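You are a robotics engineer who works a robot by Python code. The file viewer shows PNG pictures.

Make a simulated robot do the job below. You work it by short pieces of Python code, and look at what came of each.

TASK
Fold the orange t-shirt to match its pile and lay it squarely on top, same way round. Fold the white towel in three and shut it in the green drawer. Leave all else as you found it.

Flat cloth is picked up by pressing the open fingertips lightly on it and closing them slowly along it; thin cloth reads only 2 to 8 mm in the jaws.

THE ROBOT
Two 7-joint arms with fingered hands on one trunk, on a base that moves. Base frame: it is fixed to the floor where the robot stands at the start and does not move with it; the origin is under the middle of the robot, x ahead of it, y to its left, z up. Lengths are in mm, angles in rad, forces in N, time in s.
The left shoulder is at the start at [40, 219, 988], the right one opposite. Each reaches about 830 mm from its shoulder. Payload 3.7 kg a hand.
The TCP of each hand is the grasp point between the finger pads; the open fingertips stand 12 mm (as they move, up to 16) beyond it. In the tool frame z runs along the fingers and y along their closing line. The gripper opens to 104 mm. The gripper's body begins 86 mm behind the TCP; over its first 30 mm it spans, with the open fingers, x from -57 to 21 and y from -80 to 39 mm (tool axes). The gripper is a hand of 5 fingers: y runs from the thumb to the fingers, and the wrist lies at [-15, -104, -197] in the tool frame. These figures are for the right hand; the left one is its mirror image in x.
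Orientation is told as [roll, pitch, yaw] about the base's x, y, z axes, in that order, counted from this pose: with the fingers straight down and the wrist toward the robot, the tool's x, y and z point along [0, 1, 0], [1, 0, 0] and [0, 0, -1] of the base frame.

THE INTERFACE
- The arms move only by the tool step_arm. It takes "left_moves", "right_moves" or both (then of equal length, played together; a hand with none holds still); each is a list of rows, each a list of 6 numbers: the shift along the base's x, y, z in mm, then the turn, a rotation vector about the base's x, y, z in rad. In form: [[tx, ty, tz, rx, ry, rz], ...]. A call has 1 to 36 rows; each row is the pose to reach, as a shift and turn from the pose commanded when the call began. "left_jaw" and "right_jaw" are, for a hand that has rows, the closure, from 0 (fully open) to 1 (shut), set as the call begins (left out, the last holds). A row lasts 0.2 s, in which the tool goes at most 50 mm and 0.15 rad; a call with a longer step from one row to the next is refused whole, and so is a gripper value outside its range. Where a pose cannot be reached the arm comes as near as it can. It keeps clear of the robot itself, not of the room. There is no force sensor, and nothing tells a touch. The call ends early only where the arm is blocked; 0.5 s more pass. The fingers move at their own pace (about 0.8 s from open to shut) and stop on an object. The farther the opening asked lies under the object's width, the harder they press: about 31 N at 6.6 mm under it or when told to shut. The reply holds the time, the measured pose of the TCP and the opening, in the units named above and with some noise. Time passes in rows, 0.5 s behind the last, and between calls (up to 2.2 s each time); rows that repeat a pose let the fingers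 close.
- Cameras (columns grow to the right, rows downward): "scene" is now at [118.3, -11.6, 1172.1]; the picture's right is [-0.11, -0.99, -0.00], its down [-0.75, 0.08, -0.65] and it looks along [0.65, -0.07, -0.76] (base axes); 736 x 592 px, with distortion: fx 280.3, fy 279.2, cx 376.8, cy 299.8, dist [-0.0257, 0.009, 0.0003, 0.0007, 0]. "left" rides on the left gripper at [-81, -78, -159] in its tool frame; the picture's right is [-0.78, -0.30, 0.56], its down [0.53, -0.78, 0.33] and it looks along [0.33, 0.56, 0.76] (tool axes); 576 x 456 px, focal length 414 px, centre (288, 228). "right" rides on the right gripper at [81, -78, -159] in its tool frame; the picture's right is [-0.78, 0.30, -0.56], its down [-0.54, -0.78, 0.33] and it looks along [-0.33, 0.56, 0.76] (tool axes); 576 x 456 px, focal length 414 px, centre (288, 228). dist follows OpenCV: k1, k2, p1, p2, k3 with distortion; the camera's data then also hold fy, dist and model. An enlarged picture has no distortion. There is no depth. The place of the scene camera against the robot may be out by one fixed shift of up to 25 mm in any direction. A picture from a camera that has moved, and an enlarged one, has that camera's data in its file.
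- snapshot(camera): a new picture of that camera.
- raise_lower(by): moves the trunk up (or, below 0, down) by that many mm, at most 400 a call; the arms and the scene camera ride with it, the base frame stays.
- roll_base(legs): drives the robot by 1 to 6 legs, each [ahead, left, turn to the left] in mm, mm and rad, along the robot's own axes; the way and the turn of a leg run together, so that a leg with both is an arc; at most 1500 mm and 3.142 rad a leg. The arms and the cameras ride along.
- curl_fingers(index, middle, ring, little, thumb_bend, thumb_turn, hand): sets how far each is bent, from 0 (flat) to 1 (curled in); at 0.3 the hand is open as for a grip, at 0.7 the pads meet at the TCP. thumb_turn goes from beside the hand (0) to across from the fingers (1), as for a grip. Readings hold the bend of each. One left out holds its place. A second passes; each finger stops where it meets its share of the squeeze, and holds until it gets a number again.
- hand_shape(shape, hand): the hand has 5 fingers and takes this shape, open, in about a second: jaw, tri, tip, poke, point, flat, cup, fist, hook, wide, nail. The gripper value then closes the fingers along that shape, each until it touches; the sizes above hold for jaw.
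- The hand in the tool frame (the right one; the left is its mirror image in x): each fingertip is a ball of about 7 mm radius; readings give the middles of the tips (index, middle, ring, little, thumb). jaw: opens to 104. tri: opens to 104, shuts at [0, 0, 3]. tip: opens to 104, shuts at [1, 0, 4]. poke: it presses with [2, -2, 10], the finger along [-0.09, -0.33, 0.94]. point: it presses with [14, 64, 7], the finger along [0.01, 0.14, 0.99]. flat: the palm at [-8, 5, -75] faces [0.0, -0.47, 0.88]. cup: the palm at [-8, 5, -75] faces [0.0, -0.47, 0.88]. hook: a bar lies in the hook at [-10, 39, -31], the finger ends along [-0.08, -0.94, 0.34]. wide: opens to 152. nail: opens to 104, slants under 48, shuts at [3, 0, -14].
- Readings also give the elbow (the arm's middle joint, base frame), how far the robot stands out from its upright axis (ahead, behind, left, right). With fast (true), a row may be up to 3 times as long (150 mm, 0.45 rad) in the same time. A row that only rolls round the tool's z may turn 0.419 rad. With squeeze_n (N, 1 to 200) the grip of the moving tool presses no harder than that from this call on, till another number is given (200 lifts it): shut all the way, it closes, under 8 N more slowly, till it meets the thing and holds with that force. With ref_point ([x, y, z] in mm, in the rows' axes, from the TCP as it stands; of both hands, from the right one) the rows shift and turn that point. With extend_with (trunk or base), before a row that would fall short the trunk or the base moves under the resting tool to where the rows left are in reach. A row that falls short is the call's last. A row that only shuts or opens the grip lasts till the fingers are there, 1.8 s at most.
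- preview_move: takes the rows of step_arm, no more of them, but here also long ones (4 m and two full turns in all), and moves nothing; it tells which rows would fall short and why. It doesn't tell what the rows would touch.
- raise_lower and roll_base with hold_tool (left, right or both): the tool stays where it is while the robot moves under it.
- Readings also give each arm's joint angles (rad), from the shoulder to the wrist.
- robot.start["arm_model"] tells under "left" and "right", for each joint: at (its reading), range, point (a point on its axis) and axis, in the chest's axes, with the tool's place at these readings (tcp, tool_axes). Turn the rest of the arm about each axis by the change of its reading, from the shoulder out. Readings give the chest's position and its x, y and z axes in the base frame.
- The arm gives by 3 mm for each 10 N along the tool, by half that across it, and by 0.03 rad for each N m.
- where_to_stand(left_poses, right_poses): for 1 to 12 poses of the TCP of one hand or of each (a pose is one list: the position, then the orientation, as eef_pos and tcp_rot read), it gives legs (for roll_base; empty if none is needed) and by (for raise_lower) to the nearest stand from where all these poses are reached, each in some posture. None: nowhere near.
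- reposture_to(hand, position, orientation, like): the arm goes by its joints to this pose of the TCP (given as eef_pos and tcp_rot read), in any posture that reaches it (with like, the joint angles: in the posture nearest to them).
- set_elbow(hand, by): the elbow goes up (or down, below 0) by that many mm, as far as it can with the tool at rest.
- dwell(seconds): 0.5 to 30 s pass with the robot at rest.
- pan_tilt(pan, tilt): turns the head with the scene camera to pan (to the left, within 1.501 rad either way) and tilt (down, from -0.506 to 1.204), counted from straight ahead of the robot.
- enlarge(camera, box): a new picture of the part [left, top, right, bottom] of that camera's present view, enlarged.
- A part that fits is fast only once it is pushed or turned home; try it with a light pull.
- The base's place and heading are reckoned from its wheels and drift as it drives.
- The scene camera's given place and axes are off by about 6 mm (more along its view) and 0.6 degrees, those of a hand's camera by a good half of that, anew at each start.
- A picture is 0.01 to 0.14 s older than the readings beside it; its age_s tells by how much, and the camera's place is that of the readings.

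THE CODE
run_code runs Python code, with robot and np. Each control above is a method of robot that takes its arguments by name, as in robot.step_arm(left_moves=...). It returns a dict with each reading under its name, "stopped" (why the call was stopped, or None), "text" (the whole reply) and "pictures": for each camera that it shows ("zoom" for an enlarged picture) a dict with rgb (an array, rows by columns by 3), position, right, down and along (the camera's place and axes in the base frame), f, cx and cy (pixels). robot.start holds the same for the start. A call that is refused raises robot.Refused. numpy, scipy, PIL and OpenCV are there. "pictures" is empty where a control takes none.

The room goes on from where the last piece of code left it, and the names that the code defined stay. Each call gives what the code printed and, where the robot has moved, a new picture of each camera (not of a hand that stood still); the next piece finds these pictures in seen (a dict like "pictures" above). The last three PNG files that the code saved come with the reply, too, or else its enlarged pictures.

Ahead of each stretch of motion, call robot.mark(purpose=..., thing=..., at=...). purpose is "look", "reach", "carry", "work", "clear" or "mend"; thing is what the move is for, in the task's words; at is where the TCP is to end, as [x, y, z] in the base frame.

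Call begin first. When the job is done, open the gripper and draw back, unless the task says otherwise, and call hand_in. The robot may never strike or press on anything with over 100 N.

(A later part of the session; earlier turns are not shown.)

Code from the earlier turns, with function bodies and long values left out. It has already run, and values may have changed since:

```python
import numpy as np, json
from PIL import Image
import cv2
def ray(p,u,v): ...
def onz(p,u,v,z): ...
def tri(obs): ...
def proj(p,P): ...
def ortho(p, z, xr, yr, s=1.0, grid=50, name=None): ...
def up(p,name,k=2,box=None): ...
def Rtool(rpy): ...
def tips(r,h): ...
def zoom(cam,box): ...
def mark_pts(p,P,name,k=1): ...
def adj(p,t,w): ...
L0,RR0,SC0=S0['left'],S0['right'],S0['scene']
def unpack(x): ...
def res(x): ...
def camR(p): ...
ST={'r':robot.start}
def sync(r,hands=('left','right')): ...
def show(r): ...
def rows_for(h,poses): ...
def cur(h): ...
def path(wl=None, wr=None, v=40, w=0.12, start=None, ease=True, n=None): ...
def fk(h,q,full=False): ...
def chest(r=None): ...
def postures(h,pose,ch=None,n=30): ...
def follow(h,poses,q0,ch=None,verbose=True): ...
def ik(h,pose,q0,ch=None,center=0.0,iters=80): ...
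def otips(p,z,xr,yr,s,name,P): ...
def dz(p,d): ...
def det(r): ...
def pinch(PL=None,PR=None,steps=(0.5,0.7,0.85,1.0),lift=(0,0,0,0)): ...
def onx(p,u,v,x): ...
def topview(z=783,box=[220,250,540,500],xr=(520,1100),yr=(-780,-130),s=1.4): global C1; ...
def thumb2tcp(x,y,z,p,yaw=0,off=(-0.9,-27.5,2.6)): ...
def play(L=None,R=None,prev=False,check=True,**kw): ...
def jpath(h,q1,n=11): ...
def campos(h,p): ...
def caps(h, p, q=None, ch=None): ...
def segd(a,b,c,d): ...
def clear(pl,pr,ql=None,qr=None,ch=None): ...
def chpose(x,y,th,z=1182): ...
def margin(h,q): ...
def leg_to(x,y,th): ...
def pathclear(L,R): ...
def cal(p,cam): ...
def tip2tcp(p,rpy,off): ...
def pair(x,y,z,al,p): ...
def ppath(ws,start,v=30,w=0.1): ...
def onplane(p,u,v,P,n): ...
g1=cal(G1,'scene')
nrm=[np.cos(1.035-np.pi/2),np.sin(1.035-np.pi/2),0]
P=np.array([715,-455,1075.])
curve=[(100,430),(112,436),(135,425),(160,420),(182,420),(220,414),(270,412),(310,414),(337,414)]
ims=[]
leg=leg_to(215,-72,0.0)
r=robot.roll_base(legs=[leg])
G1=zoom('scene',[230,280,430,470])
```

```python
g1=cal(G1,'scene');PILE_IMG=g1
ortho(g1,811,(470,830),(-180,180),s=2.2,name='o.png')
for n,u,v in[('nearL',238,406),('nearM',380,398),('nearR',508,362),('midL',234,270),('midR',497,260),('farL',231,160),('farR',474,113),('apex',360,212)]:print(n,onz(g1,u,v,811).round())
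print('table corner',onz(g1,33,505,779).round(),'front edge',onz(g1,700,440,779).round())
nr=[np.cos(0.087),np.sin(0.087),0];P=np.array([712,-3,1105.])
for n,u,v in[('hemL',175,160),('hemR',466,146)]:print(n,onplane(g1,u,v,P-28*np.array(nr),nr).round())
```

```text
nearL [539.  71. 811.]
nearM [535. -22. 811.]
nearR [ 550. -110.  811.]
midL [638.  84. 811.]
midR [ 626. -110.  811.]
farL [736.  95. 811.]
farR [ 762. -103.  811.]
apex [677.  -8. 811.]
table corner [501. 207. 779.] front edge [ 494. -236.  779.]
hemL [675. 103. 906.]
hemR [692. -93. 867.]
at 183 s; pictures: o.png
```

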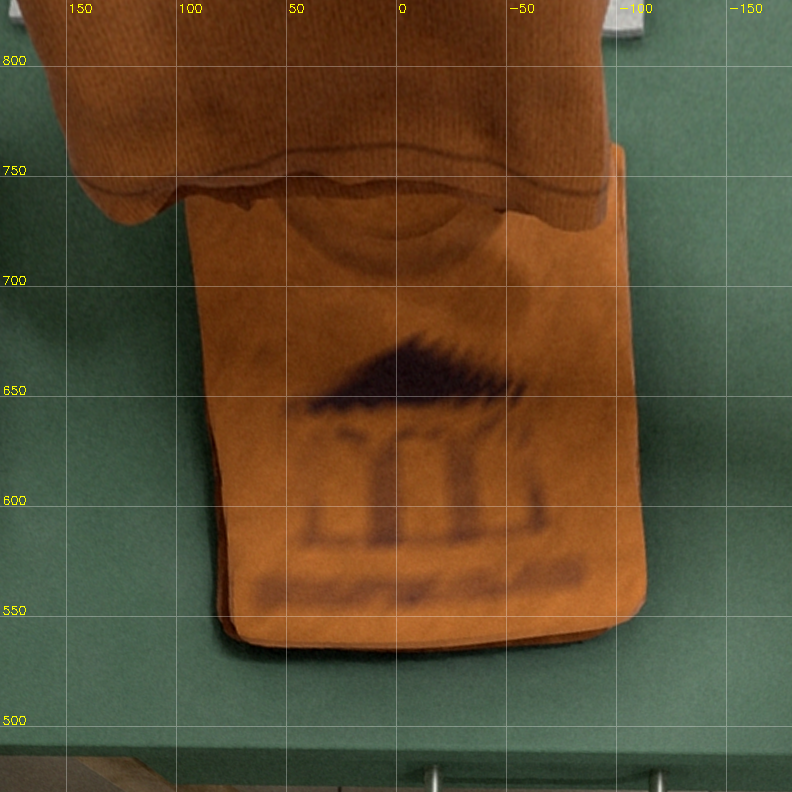

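```python
st=list((cur('left')[:3]+cur('right')[:3])/2)+[1.662,-0.25];print(st,np.round(pair(*st),2))
AL=1.645
def ax(x,z,p):return [x,-18+(x-536)*np.tan(0.072),z,AL,p]
w1=[ax(775,1092,-0.3),ax(812,1062,-0.33),ax(806,1040,-0.33),ax(765,1022,-0.3),ax(700,978,-0.28)]
w2=[ax(640,920,-0.3),ax(592,868,-0.42),ax(566,843,-0.52),ax(558,838,-0.55)]
L,R=ppath(w1,st,v=24);L2,R2=ppath(w2,w1[-1],v=22)
LL,RR=np.vstack([L,L2]),np.vstack([R,R2]);pathclear(LL,RR);pv=play(LL,RR,prev=True)
if 'every row' in pv['text']:
    r=play(L,R);det(r);G1=zoom('scene',[230,240,430,440])
```

```text
[np.float64(712.25), np.float64(-2.75), np.float64(1105.2), 1.662, -0.25] [[ 705.98   66.04 1104.45   -0.1    -0.24   -0.17]
 [ 718.52  -71.54 1105.95    0.1    -0.24    0.37]]
clearance (22, 'cam', 'cam') row 1 of 24 margins 0.13 0.27
every row is in reach
left fingertips at the last pose, as now bent (base frame): [[562.0, 45.0, 839.0], [566.0, 61.0, 838.0], [560.0, 78.0, 838.0], [560.0, 95.0, 849.0], [546.0, 57.0, 831.0]]
right fingertips at the last pose, as now bent (base frame): [[572.0, -75.0, 841.0], [577.0, -91.0, 840.0], [579.0, -109.0, 840.0], [580.0, -124.0, 852.0], [557.0, -85.0, 833.0]]
t 187.7 stopped None base [211.9, -71.2, 0.005] chest [217.8, -69.4, 1211.7]
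  left [694.9, 62.1, 977.2] [-0.099, -0.268, -0.18] err [-0.  -0.6 -0. ] gap 3.5 elbow [435.0, 393.0, 1116.8] tipz [975.6 973.8 975.9 986.  973. ]
  right [705.2, -75.7, 978.5] [0.093, -0.269, 0.354] err [ 0.1 -0.6 -0.2] gap 4.5 elbow [531.1, -446.9, 1189.0] tipz [978.  977.4 976.3 987.6 975.4]
left [0.67, 0.67, 0.71, 0.71, 0.68, 1.0] [[-4.6, 9.7, 4.8], [11.8, 10.3, 5.2], [26.6, 2.5, -0.6], [43.9, 4.6, -12.3], [2.8, -9.6, 1.5]]
right [0.66, 0.68, 0.71, 0.71, 0.69, 1.0] [[6.2, 11.0, 4.1], [-11.0, 10.1, 2.9], [-28.3, 5.1, 1.1], [-43.5, 7.5, -11.5], [2.0, -6.9, 1.5]]
at 188 s; pictures: scene, right, left, 243_zoom.png
```

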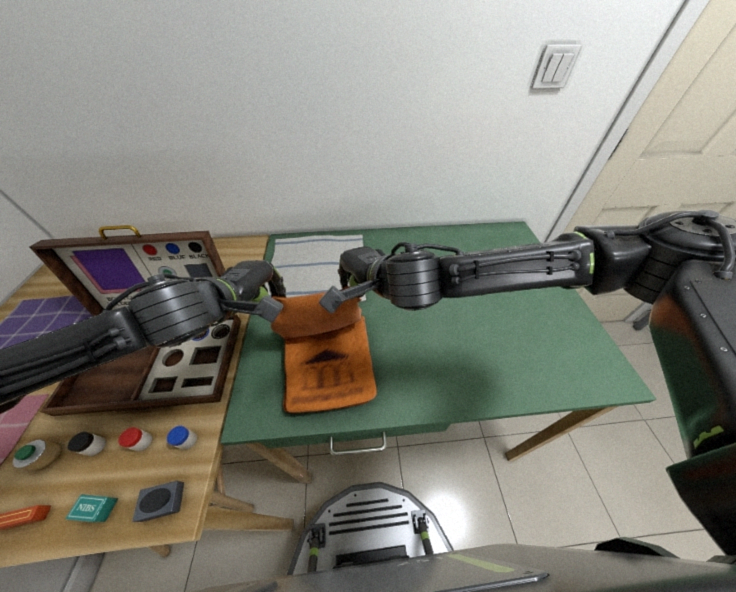

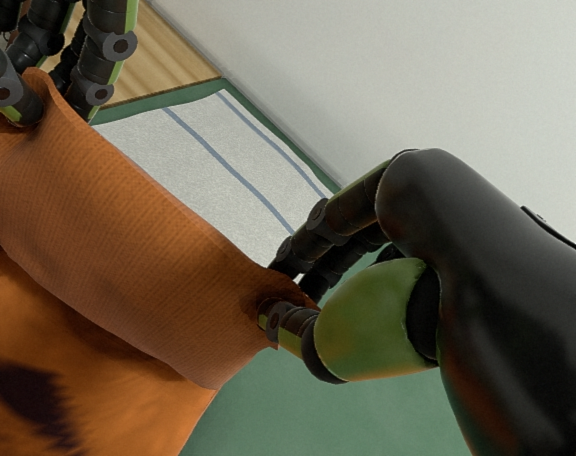

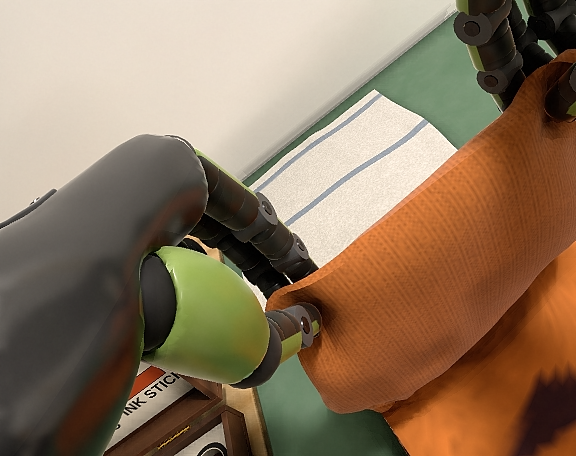

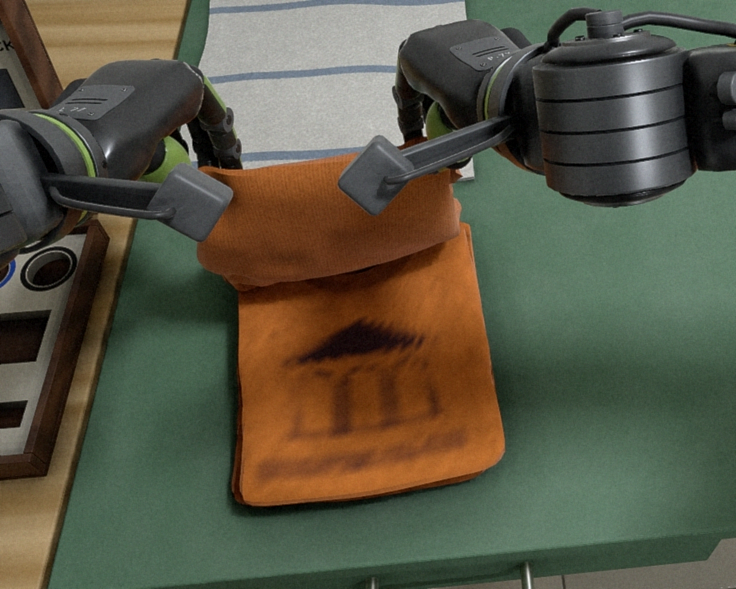

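```python
w2=[ax(640,930,-0.3),ax(590,878,-0.42),ax(564,848,-0.52),ax(557,838,-0.55)]
L2,R2=ppath(w2,w1[-1],v=20)
r=play(L2,R2);det(r);G1=zoom('scene',[230,280,430,470]);g1=cal(G1,'scene')
Image.fromarray(G1['rgb']).save('a.png');ortho(g1,832,(470,850),(-180,180),s=2.2,name='o.png');
```

```text
t 191.5 stopped None base [211.9, -71.2, 0.005] chest [216.1, -69.7, 1211.9]
  left [552.0, 51.4, 839.5] [-0.019, -0.538, -0.211] err [ 0.1 -1.   2.2] gap 3.5 elbow [335.0, 392.9, 1025.0] tipz [840.4 840.1 840.9 851.7 833.5]
  right [561.6, -85.6, 838.7] [0.005, -0.525, 0.386] err [-0.5 -0.2 -0.1] gap 4.5 elbow [481.2, -438.1, 1043.9] tipz [840.7 841.2 840.2 852.2 834. ]
left [0.67, 0.67, 0.71, 0.71, 0.68, 1.0] [[-4.6, 9.7, 4.8], [11.8, 10.3, 5.2], [26.6, 2.5, -0.6], [43.9, 4.6, -12.3], [1.6, -8.9, 1.6]]
right [0.66, 0.68, 0.71, 0.71, 0.69, 1.0] [[6.0, 11.8, 4.6], [-11.0, 10.1, 2.9], [-28.3, 5.1, 1.1], [-43.5, 7.5, -11.5], [2.0, -6.9, 1.5]]
at 192 s; pictures: scene, right, left, a.png, o.png
```

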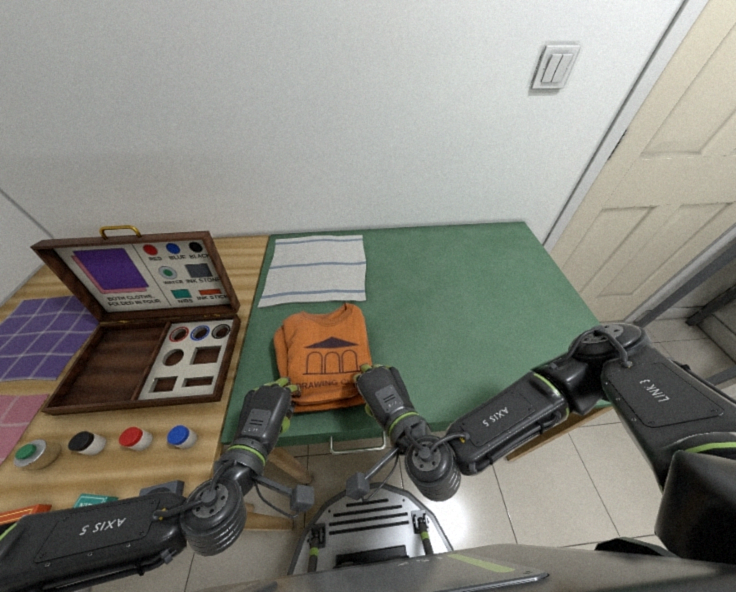

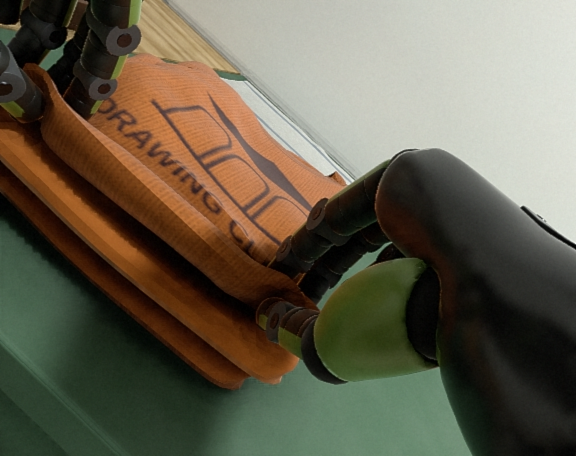

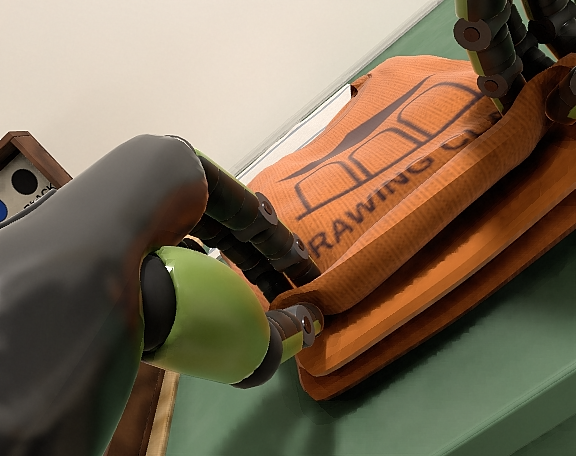

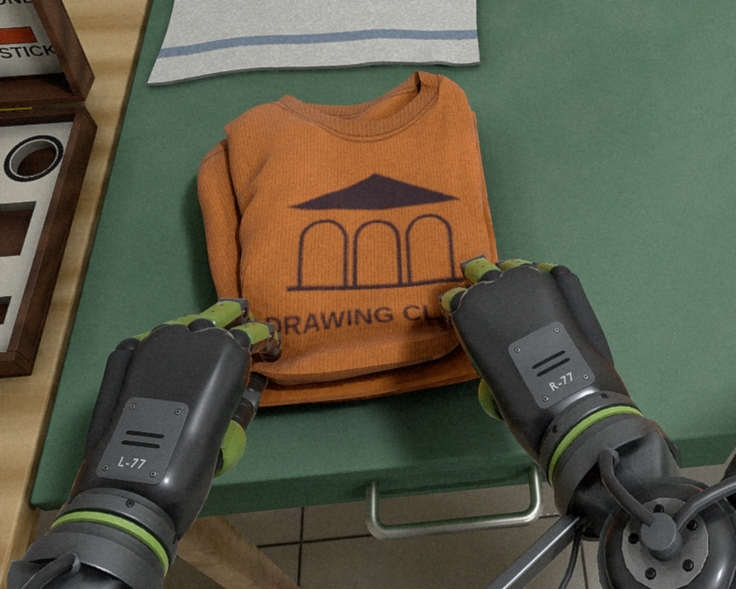

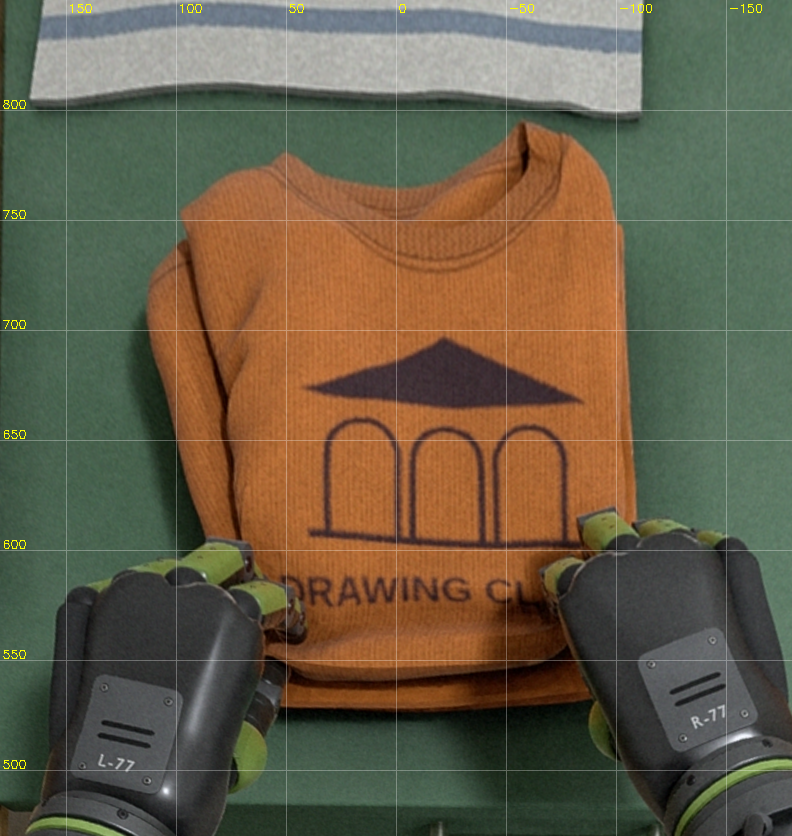

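```python
a,b=pair(552,-20,836,AL,-0.55)
L,R=path([a],[b],v=6);r=play(L,R,quiet=True)
robot.mark(purpose='clear',thing='orange t-shirt',at=[535,-88,880])
pr=[(-1,2),(-4,7),(-12,10),(-22,12),(-30,20),(-30,34),(-22,48)]
PP=[pair(552+x,-20,836+z,AL,-0.55+0.004*max(0,z-10)) for x,z in pr]
L=np.array([p[0] for p in PP]);R=np.array([p[1] for p in PP])
r=play(L,R,lj=0.64,rj=0.64);det(r)
G1=zoom('scene',[230,280,430,470]);g1=cal(G1,'scene')
Image.fromarray(G1['rgb']).save('a.png');ortho(g1,828,(470,850),(-180,180),s=2.2,name='o.png');
```

```text
left hand would fall short: row 7 (row 7: joint 4 at its end (1 is at the shoulder); short by 11.0 mm and 0.035 rad; the last pose is in reach with the trunk moved by -400.0 mm; with extend_with the robot looks for a place from which the rows are in reach)
left fingertips at the last pose, as now bent (base frame): [[534.0, 41.0, 884.0], [538.0, 57.0, 882.0], [532.0, 75.0, 882.0], [534.0, 91.0, 894.0], [517.0, 52.0, 878.0]]
right fingertips at the last pose, as now bent (base frame): [[545.0, -78.0, 885.0], [548.0, -96.0, 884.0], [550.0, -113.0, 884.0], [553.0, -129.0, 896.0], [529.0, -89.0, 880.0]]
Traceback (most recent call last):
  File "code77", line 8, in <module>
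    r=play(L,R,lj=0.64,rj=0.64);det(r)
  File "code54", line 11, in play
    if 'every row' not in t: print(t);raise RuntimeError('not in reach; nothing moved')
                                      ^^^^^^^^^^^^^^^^^^^^^^^^^^^^^^^^^^^^^^^^^^^^^^^^^
RuntimeError: not in reach; nothing moved
at 193 s; pictures: scene, right, left
```

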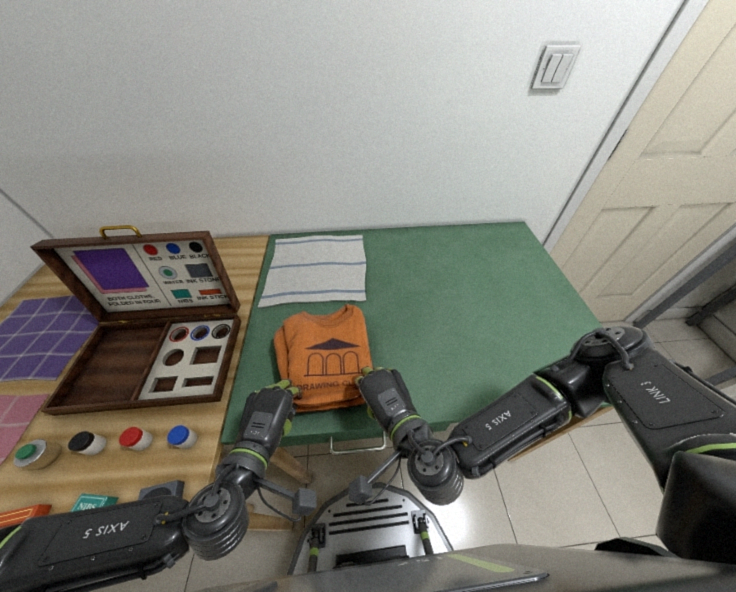

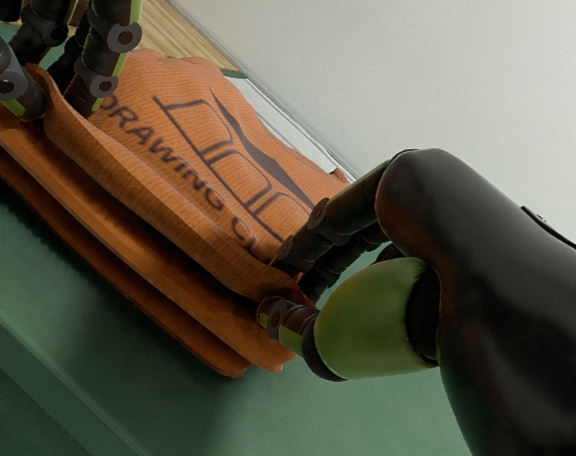

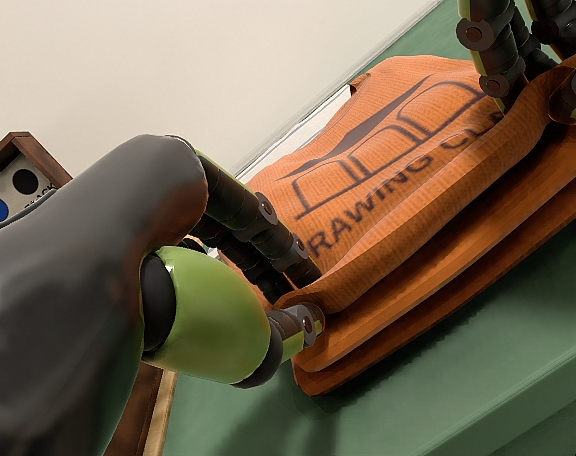

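```python
pr=[(-1,0,2),(-4,0,7),(-12,1,10),(-22,4,13),(-27,14,20),(-24,34,30),(-20,52,36)]
PP=[pair(552+x,-20,836+z,AL,-0.55) for x,y,z in pr]
L=np.array([np.array(p[0])+[0,q[1],0,0,0,0] for p,q in zip(PP,pr)]);R=np.array([np.array(p[1])-[0,q[1],0,0,0,0] for p,q in zip(PP,pr)])
r=play(L,R,lj=0.64,rj=0.64);det(r)
G1=zoom('scene',[230,280,430,470]);g1=cal(G1,'scene')
Image.fromarray(G1['rgb']).save('a.png');ortho(g1,828,(470,850),(-180,180),s=2.2,name='o.png');
```

```text
t 194.6 stopped None base [211.9, -71.2, 0.005] chest [215.8, -69.6, 1213.1]
  left [526.1, 100.3, 871.3] [-0.021, -0.531, -0.209] err [-0.8 -0.6  0. ] gap 37.6 elbow [307.0, 434.0, 1083.0] tipz [881.2 881.1 883.3 895.2 854.8]
  right [536.4, -141.0, 872.3] [0.007, -0.524, 0.384] err [-0.7 -0.1 -0.5] gap 37.4 elbow [458.1, -493.0, 1077.1] tipz [882.  882.1 886.1 896.2 856.3]
left [0.56, 0.56, 0.56, 0.56, 0.56, 1.0] [[-6.2, 25.0, 3.3], [11.0, 26.1, 3.7], [28.0, 25.0, 0.2], [43.3, 27.8, -12.3], [0.2, -27.6, 2.9]]
right [0.56, 0.56, 0.56, 0.56, 0.56, 1.0] [[5.3, 26.4, 4.1], [-10.6, 26.1, 3.7], [-27.4, 26.3, -0.9], [-42.3, 27.8, -11.8], [0.0, -26.7, 3.1]]
at 195 s; pictures: scene, right, left, a.png, o.png
```

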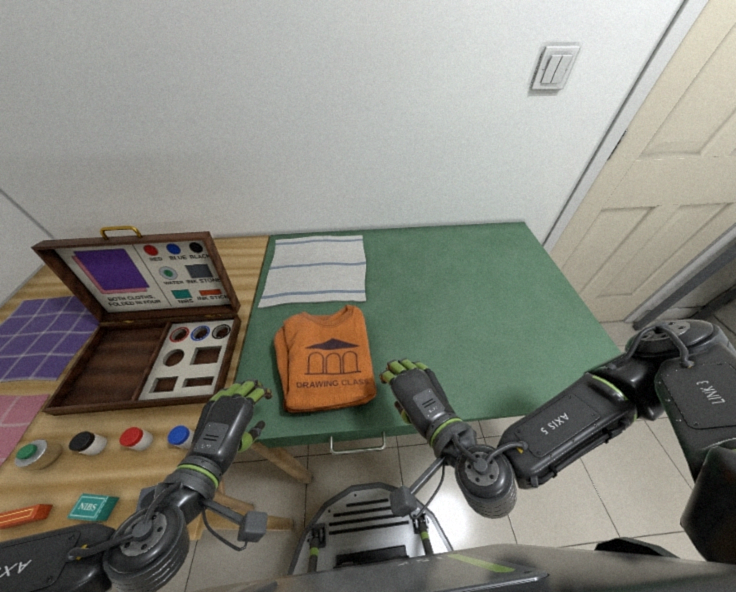

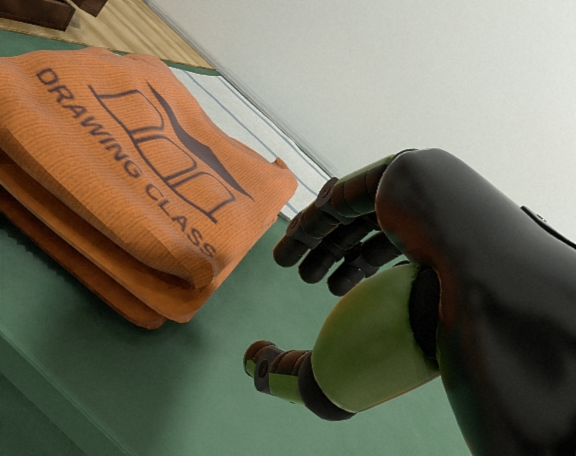

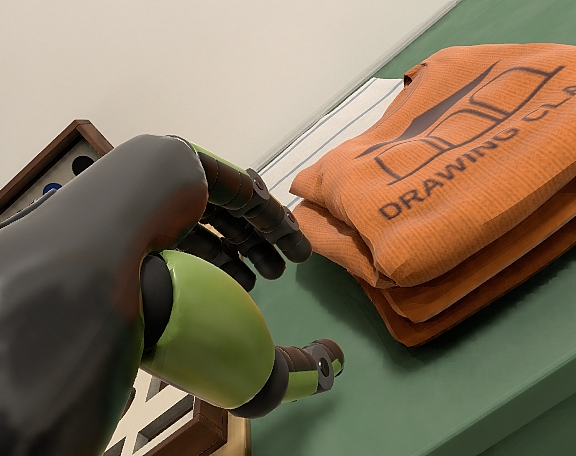

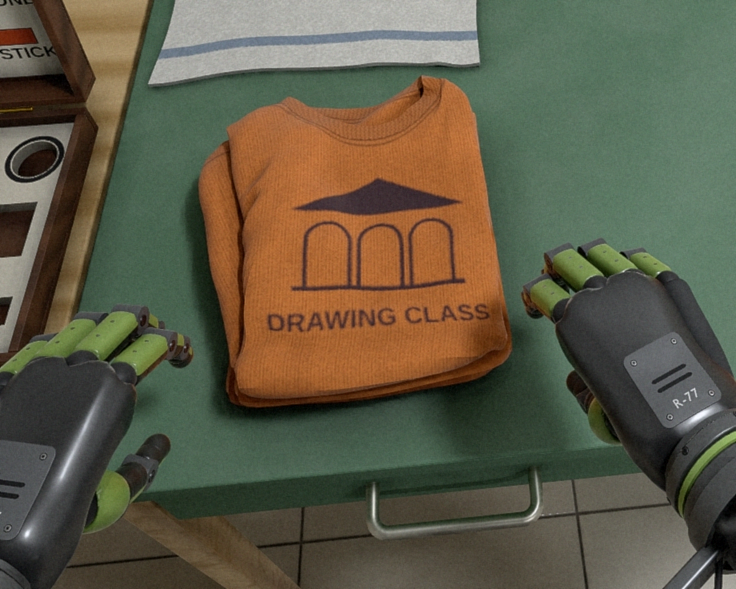

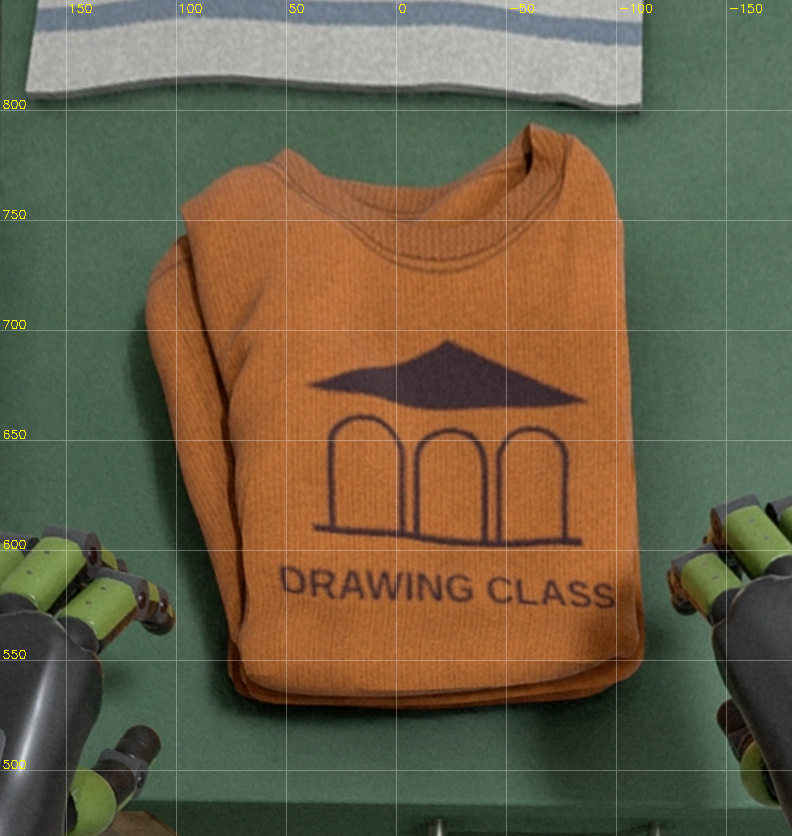

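```python
S4=dict(seen);l=cal(S4['left'],'left');rr_=cal(S4['right'],'right')
HL=zoom('left',[270,20,576,360]);HR=zoom('right',[0,20,320,340])
for n,obs in [('roofL',[(g1,294,209),(l,354,160),(rr_,147,82)]),('roofR',[(g1,462,201),(l,499,61),(rr_,252,198)]),('baseL',[(g1,292,289),(l,387,184),(rr_,88,85)]),('baseR',[(g1,466,281),(l,563,68),(rr_,219,224)]),('shoulderL',[(g1,226,128),(l,290,190)]),('collarR',[(g1,421,76),(l,404,75),(rr_,279,158)]),('hem corner',[(g1,228,142),(l,305,199)])]:
    print(n,tri(obs))
```

```text
roofL (array([655.1,  33.4, 858.8]), [np.float64(1.3), np.float64(0.5), np.float64(1.5)])
roofR (array([653.9, -84.9, 849.3]), [np.float64(2.6), np.float64(1.4), np.float64(3.3)])
baseL (array([595.5,  31.7, 855.1]), [np.float64(1.2), np.float64(0.8), np.float64(1.9)])
baseR (array([594.5, -85.1, 845.8]), [np.float64(0.4), np.float64(0.3), np.float64(0.5)])
shoulderL (array([744.5,  91.7, 842.1]), [np.float64(1.7), np.float64(1.7)])
collarR (array([773.1, -61.6, 850.5]), [np.float64(1.4), np.float64(2.1), np.float64(2.0)])
hem corner (array([739.3,  89.3, 828.7]), [np.float64(5.3), np.float64(5.3)])
at 195 s; pictures: 257_zoom.png, 258_zoom.png
```

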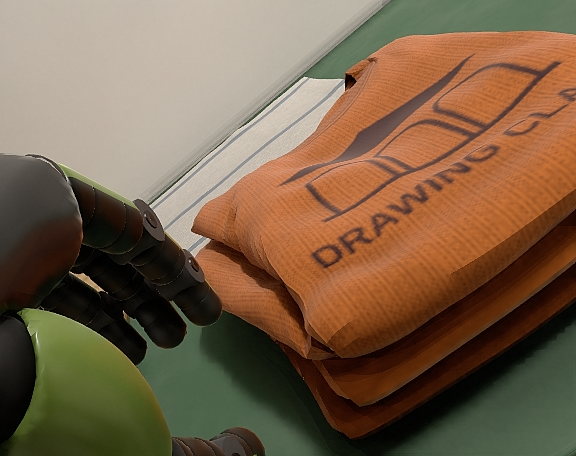

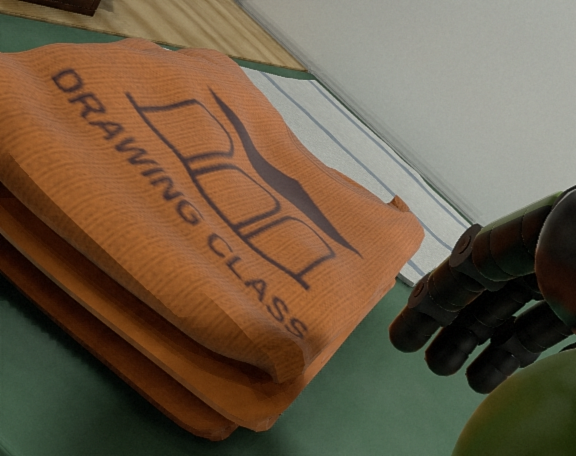

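```python
robot.mark(purpose='work',thing='orange t-shirt',at=[640,-25,775])
r=robot.hand_shape(shape='flat',hand='right');ST['r']=r;det(r)
ft=np.array(r['right_fingertips']);nP=np.array([0,-0.47,0.88]);print('tips over palm plane',((ft-[-8,5,-75])@-nP).round(1))
rp=[0,-0.49,0.1];pal=[-8,5,-75]
for z in (880,838):
    P=tip2tcp([600,-18,z],rp,pal);print(np.round(P,2),(np.array(P[:3])+ft@Rtool(rp).T).round(),[(n,a.round(),b.round()) for n,a,b,_ in caps('right',P) if n in('wrist','cam')])
```

```text
left [0.56, 0.56, 0.56, 0.56, 0.56, 1.0] [[-6.2, 25.0, 3.3], [11.0, 26.1, 3.7], [28.0, 25.0, 0.2], [43.3, 27.8, -12.3], [0.2, -27.6, 2.9]]
right [0.05, 0.04, 0.02, 0.1, 0.34, 0.12] [[10.6, 91.6, -19.5], [-11.3, 100.9, -13.2], [-33.6, 94.8, -20.6], [-53.8, 69.5, -30.1], [45.1, 54.8, -47.1]]
tips over palm plane [-8.1 -9.3 -5.7 -9.2 -1.1]
[629.93  -6.96 811.47   0.    -0.49   0.1 ] [[700.  11. 872.]
 [713. -10. 871.]
 [707. -33. 874.]
 [682. -56. 871.]
 [651.  41. 879.]] [('wrist', array([493., -36., 924.]), array([448., -40., 936.])), ('cam', array([468.,  62., 921.]), array([467.,  62., 921.]))]
[629.93  -6.96 769.47   0.    -0.49   0.1 ] [[700.  11. 830.]
 [713. -10. 829.]
 [707. -33. 832.]
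 [682. -56. 829.]
 [651.  41. 837.]] [('wrist', array([493., -36., 882.]), array([448., -40., 894.])), ('cam', array([468.,  62., 879.]), array([467.,  62., 879.]))]
at 195 s; pictures: scene, right
```

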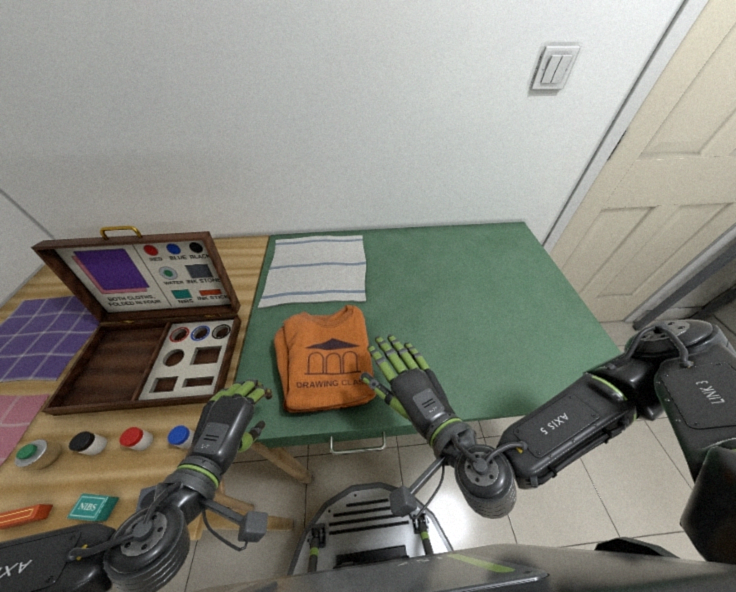

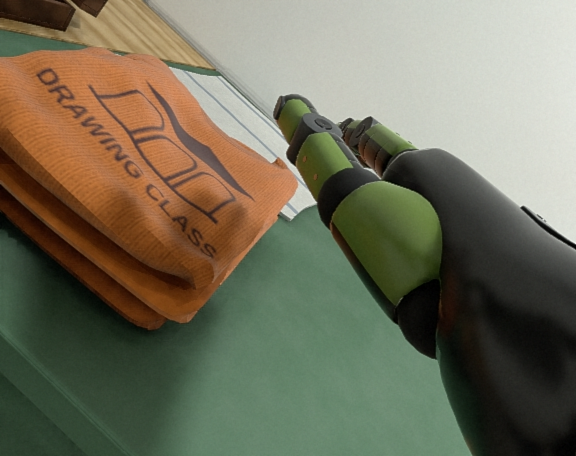

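```python
sc=cal(S4['scene'],'scene');print('lid hinge',onz(sc,240,315,800).round(),'lid top',tri([(sc,210,232),(cal(SC0,'scene'),219,83)]),'box corner',onz(sc,222,398,800).round())
wr=[tip2tcp([560,-85,915],[0,-0.49,0.25],pal),tip2tcp([603,-20,888],rp,pal)]
wl=[[610,135,885,0,-0.25,-0.08],[698,146,850,0,-0.025,0.08]]
L,R=path(wl,wr,v=30)
if pathclear(L,R)>10:
    r=play(L,R);det(r);ft=np.array(r['right_fingertips']);print('tips over palm plane',((ft-[-8,5,-75])@-nP).round(1))
    zp=max(838,838-(((ft-[-8,5,-75])@-nP).min()));print(zp)
    L,R=path([[700,143,824,0,-0.025,0.08]],[tip2tcp([603,-20,zp],rp,pal)],v=14)
    r=play(L,R)
```

```text
lid hinge [810. 223. 800.] lid top (array([ 889.2,  231.9, 1010.5]), [np.float64(2.4), np.float64(2.4)]) box corner [586. 217. 800.]
clearance (67, 'cam', 'palm') row 8 of 8 margins 0.03 0.14
t 197.6 stopped None base [211.8, -71.2, 0.005] chest [217.3, -68.6, 1211.9]
  left [697.1, 145.9, 850.0] [-0.002, -0.021, 0.082] err [-0.9 -0.1  0. ] gap 37.6 elbow [420.9, 390.1, 1090.1] tipz [846.7 846.8 850.3 862.8 846.5]
  right [632.4, -9.0, 818.4] [-0.001, -0.491, 0.099] err [-0.5 -0.  -1.1] gap 96.0 elbow [499.9, -323.9, 1012.0] tipz [885.6 886.3 885.1 887.1 887. ]
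left [0.56, 0.56, 0.56, 0.56, 0.56, 1.0] [[-5.3, 25.9, 3.9], [11.0, 26.1, 3.7], [28.0, 25.0, 0.2], [43.3, 27.8, -12.3], [0.2, -27.6, 2.9]]
right [0.01, 0.0, 0.01, 0.0, 0.7, 0.0] [[12.6, 96.1, -24.8], [-10.3, 106.8, -19.9], [-32.3, 96.4, -24.1], [-55.1, 76.6, -36.9], [40.7, 57.2, -47.2]]
tips over palm plane [-1.4 -0.6 -1.8  0.1  0.1]
839.834
t 199.1 stopped None base [211.9, -71.2, 0.005] chest [216.5, -68.8, 1212.3]
  left [699.2, 143.3, 823.6] [-0.002, -0.023, 0.084] err [-0.8  0.3 -0.4] gap 37.6 elbow [420.9, 383.0, 1077.9] tipz [820.3 820.5 823.9 836.4 820.1]
  right [632.7, -8.6, 773.2] [0.003, -0.499, 0.098] err [-0.2  0.4  1.9] gap 0.0 elbow [486.8, -317.0, 996.0] tipz [842.7 841.8 842.  841.6 842.9]
at 199 s; pictures: scene, right, left
```

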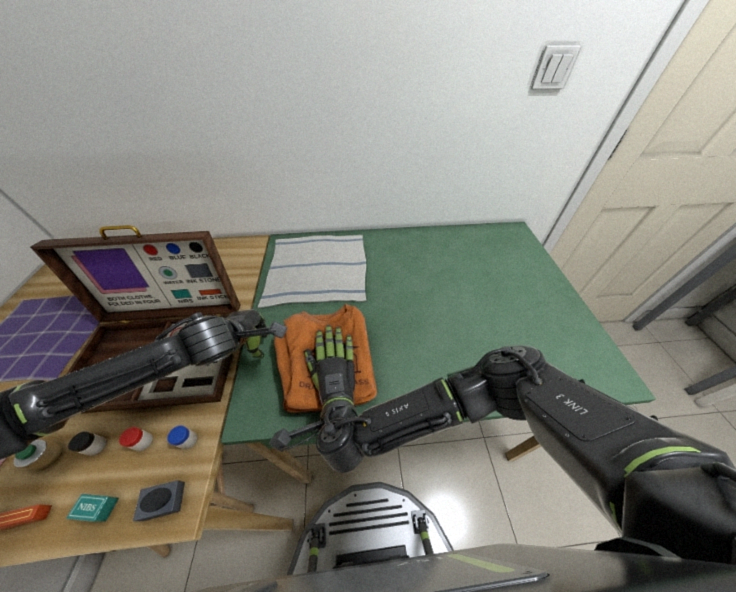

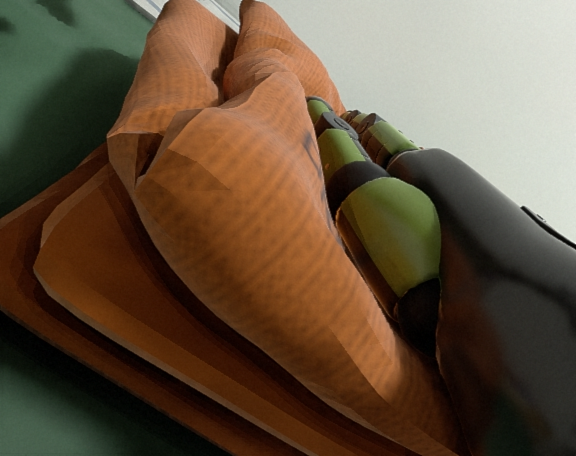

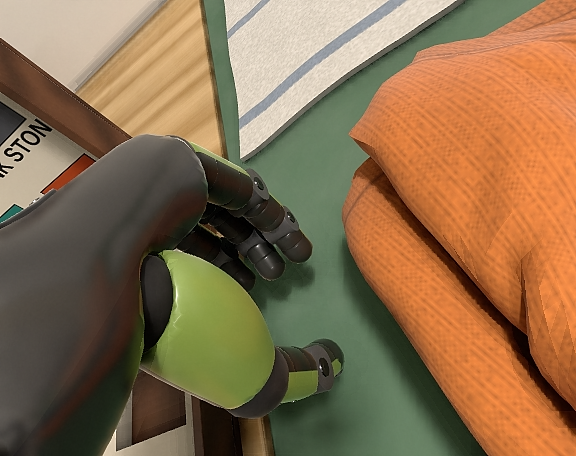

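```python
robot.mark(purpose='work',thing='orange t-shirt',at=[700,102,828])
L,_=path([[700,125,828,0,-0.025,0.1],[700,102,829,0,-0.025,0.12]],None,v=11)
r=play(L,None)
Hn=robot.snapshot(camera='left')['pictures']['left']
robot.mark(purpose='clear',thing='orange t-shirt',at=[620,-70,860])
L,R=path([[700,122,833,0,-0.025,0.12],[705,148,870,0,-0.025,0.05]],[tip2tcp([603,-20,872],rp,pal),tip2tcp([590,-120,915],[0,-0.45,0.1],pal)],v=28)
r=play(L,R)
G1=zoom('scene',[230,280,430,470]);g1=cal(G1,'scene')
Image.fromarray(Hn['rgb']).save('b.png');Image.fromarray(G1['rgb']).save('a.png');ortho(g1,835,(470,850),(-180,180),s=2.2,name='o.png');
```

```text
t 201.2 stopped None base [211.9, -71.2, 0.005] chest [216.7, -68.8, 1212.2]
  left [700.0, 102.5, 829.3] [0.005, -0.021, 0.119] err [0.  0.5 0.3] gap 37.6 elbow [445.0, 355.0, 1065.1] tipz [825.9 826.2 829.8 842.4 825.8]
  right [632.8, -8.5, 773.4] [0.005, -0.499, 0.096] err [-0.1  0.5  2.1] gap 96.0 elbow [487.0, -316.0, 996.0] tipz [838.8 842.3 841.2 841.2 841.9]
t 204.1 stopped None base [211.8, -71.2, 0.005] chest [217.4, -69.2, 1212.2]
  left [704.8, 147.3, 869.7] [0.0, -0.026, 0.049] err [-0.2 -0.7 -0.3] gap 37.6 elbow [423.2, 393.0, 1099.9] tipz [866.5 866.7 870.1 882.7 866.1]
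  right [617.3, -108.8, 843.9] [0.002, -0.454, 0.101] err [ 0.1  0.4 -1.4] gap 0.0 elbow [489.1, -423.9, 1044.1] tipz [908.8 909.1 908.2 909.4 909.9]
at 204 s; pictures: scene, right, left, b.png, a.png, o.png
```

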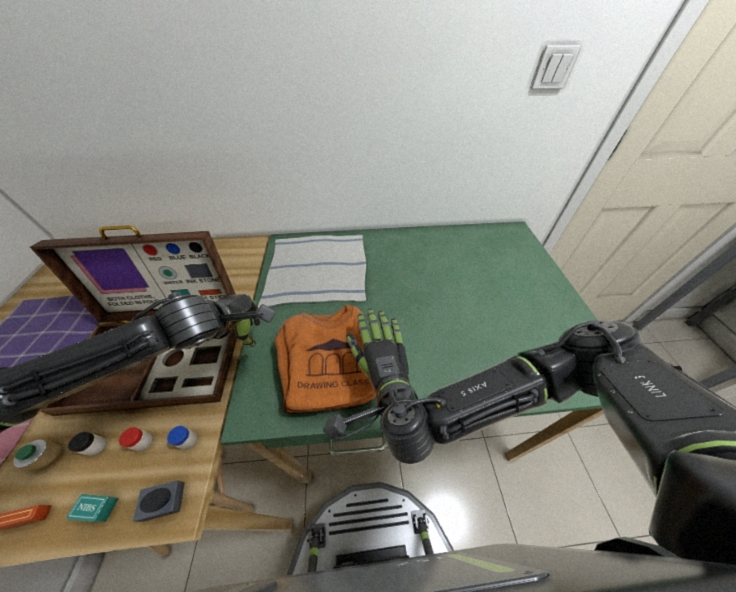

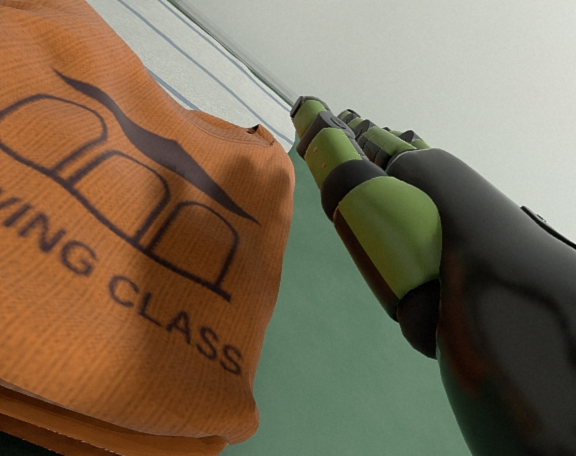

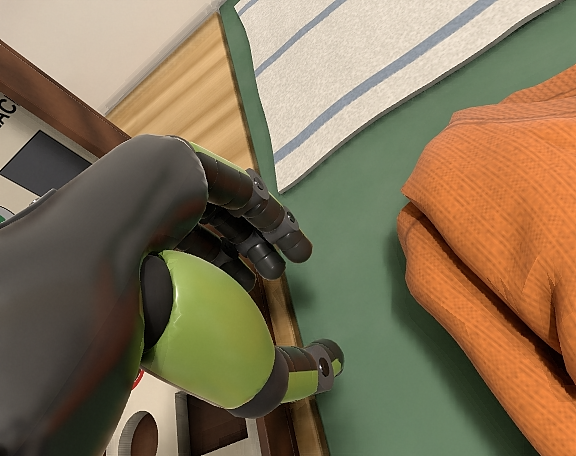

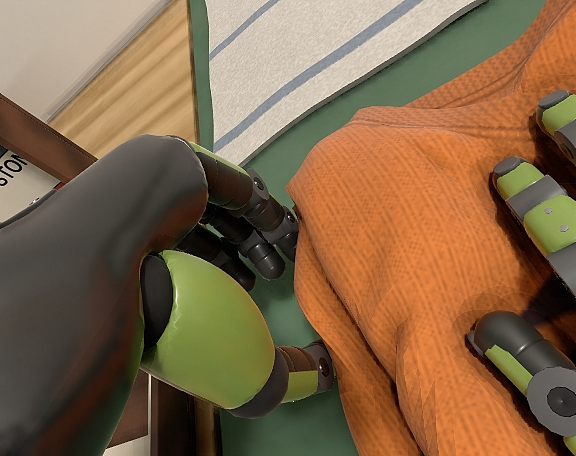

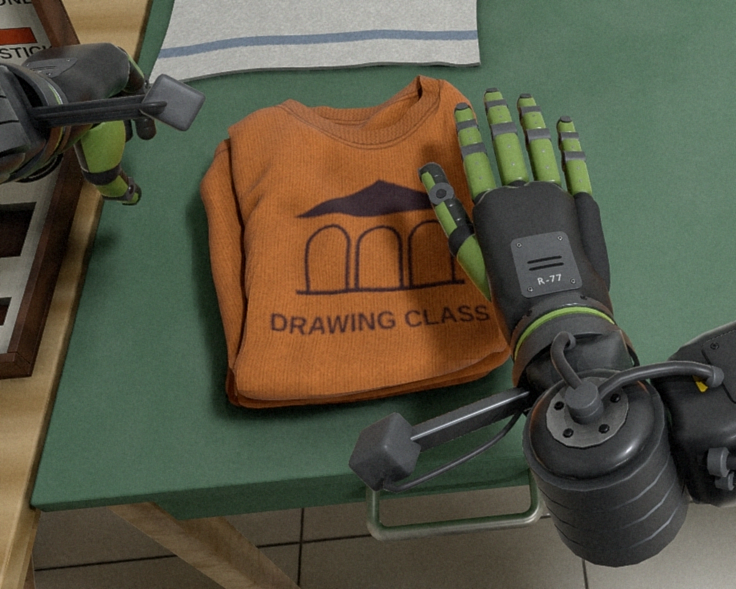

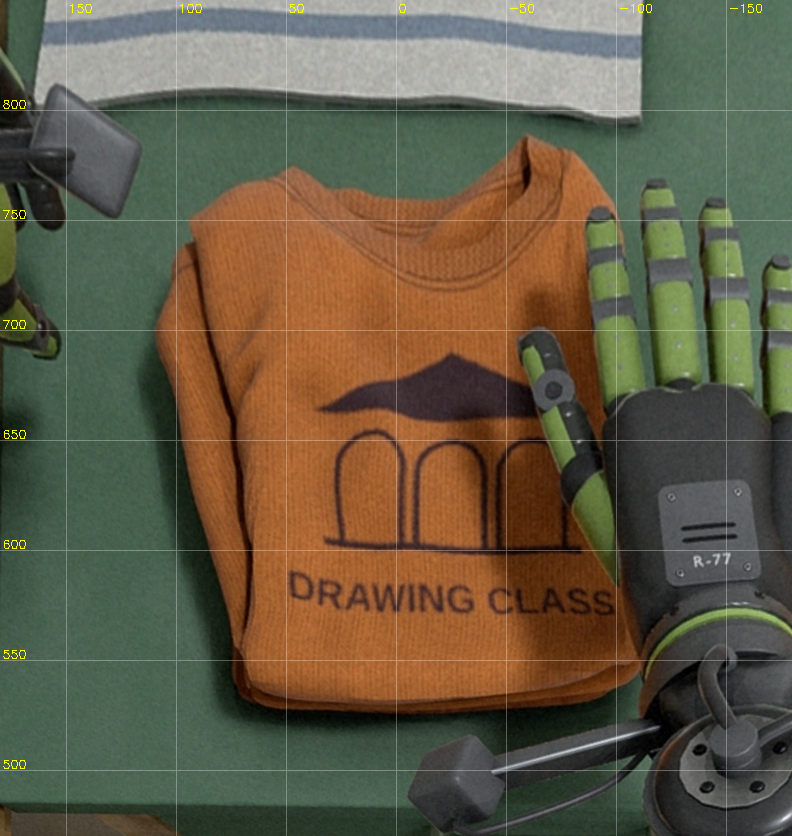

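```python
S5=dict(seen)
G1=zoom('scene',[195,215,385,325]);g1=cal(G1,'scene')
Image.fromarray(G1['rgb']).save('a.png')
Image.fromarray(np.hstack([ortho(p,783,(800,1200),(-160,260),s=1.6) for p in (g1,cal(S5['left'],'left'))])).save('o.png')
```

```text
at 204 s; pictures: a.png, o.png
```

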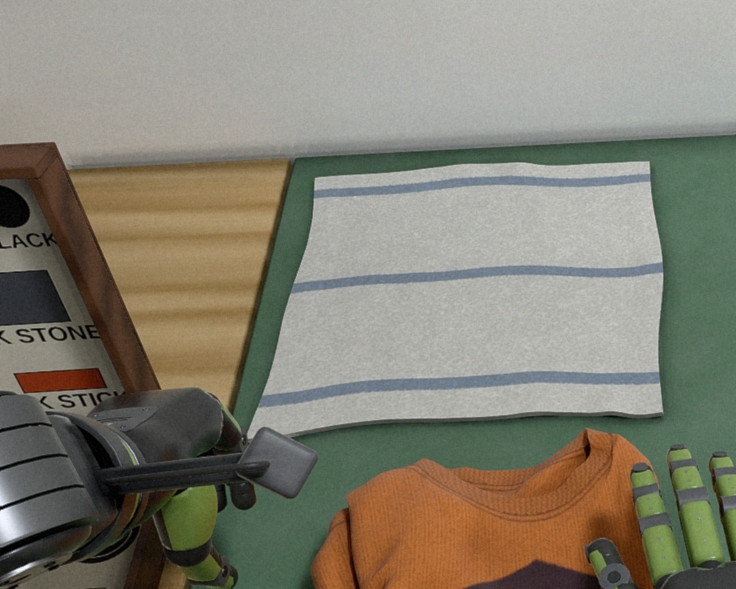

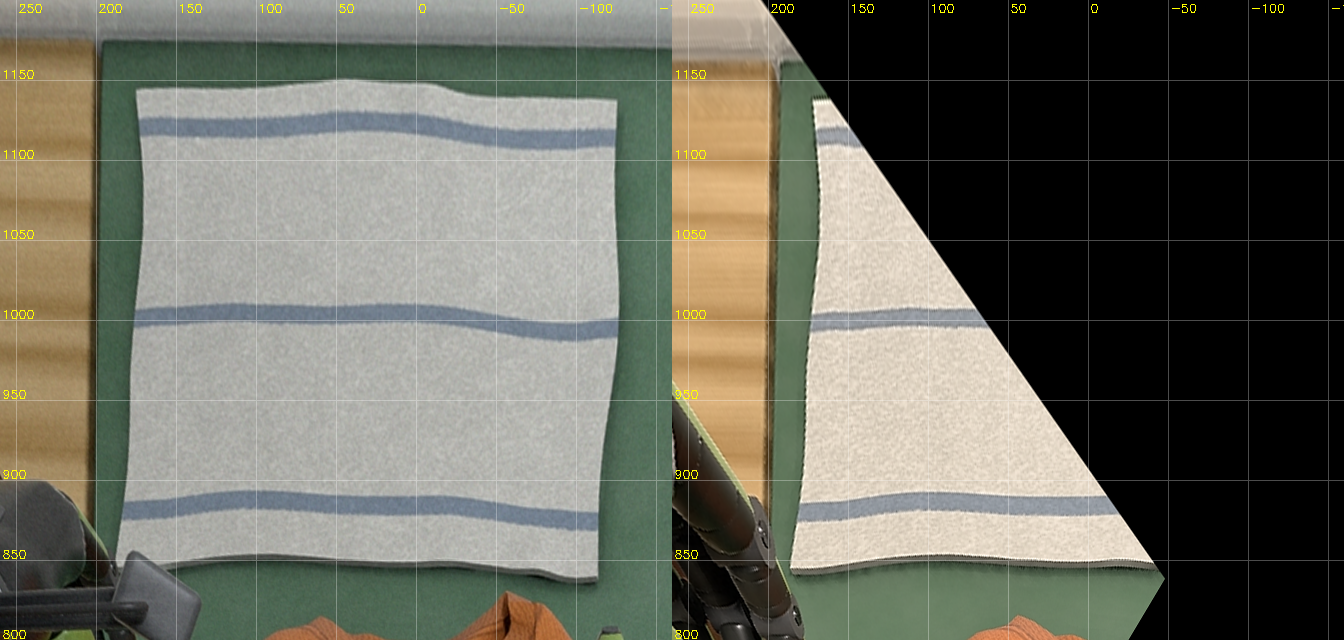

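```python
rl=[0,-0.06,0];rr=[0.06,-0.06,0.08]
FL=[891,143,0];FR=[884,-84,0]
def gp(F,rpy,half,z):
    p=tip2tcp(F,rpy,[0,half,4]);p[2]=z;return p
PL=gp(FL,rl,33,790.5);PR=gp(FR,rr,33,791);print(np.round(PL,2),np.round(PR,2),clear(PL,PR))
robot.mark(purpose='reach',thing='white towel',at=[float(v) for v in PR[:3]])
L,R=path([[780,143,868,0,-0.04,0.02],[848,142,850]+rl],[[730,-105,870,0.03,-0.3,0.1],[845,-90,860]+rr],v=40)
L2,R2=path([dz(PL,15),PL],[dz(PR,15),PR],v=22,start=[L[-1],R[-1]])
pathclear(np.vstack([L,L2]),np.vstack([R,R2]));pv=play(np.vstack([L,L2]),np.vstack([R,R2]),prev=True)
if 'every row' in pv['text']:
    r=play(L,R,lj=0.5)
    r=robot.hand_shape(shape='jaw',hand='right');ST['r']=r
```

```text
[857.82 143.   790.5    0.    -0.06   0.  ] [850.95 -86.89 791.     0.06  -0.06   0.08] (27, 'cam', 'cam')
clearance (27, 'cam', 'cam') row 11 of 13 margins 0.58 0.4
every row is in reach
left fingertips at the last pose, as now bent (base frame): [[883.0, 137.0, 788.0], [883.0, 154.0, 788.0], [883.0, 171.0, 792.0], [884.0, 186.0, 804.0], [830.0, 143.0, 786.0]]
right fingertips at the last pose, as now bent (base frame): [[945.0, -69.0, 822.0], [956.0, -91.0, 816.0], [948.0, -114.0, 818.0], [929.0, -138.0, 827.0], [900.0, -45.0, 843.0]]
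t 206.2 stopped None base [211.9, -71.2, 0.005] chest [219.0, -69.3, 1213.1]
  left [847.8, 142.3, 850.1] [-0.002, -0.056, -0.001] err [-0.2  0.3  0.1] gap 49.8 elbow [492.1, 321.9, 1094.2] tipz [847.9 848.3 851.9 863.6 845.2]
  right [844.9, -89.3, 860.3] [0.063, -0.058, 0.082] err [-0.1  0.7  0.3] gap 0.0 elbow [555.0, -352.2, 1125.0] tipz [891.4 885.3 887.8 897.9 912.3]
at 207 s; pictures: scene, right, left
```

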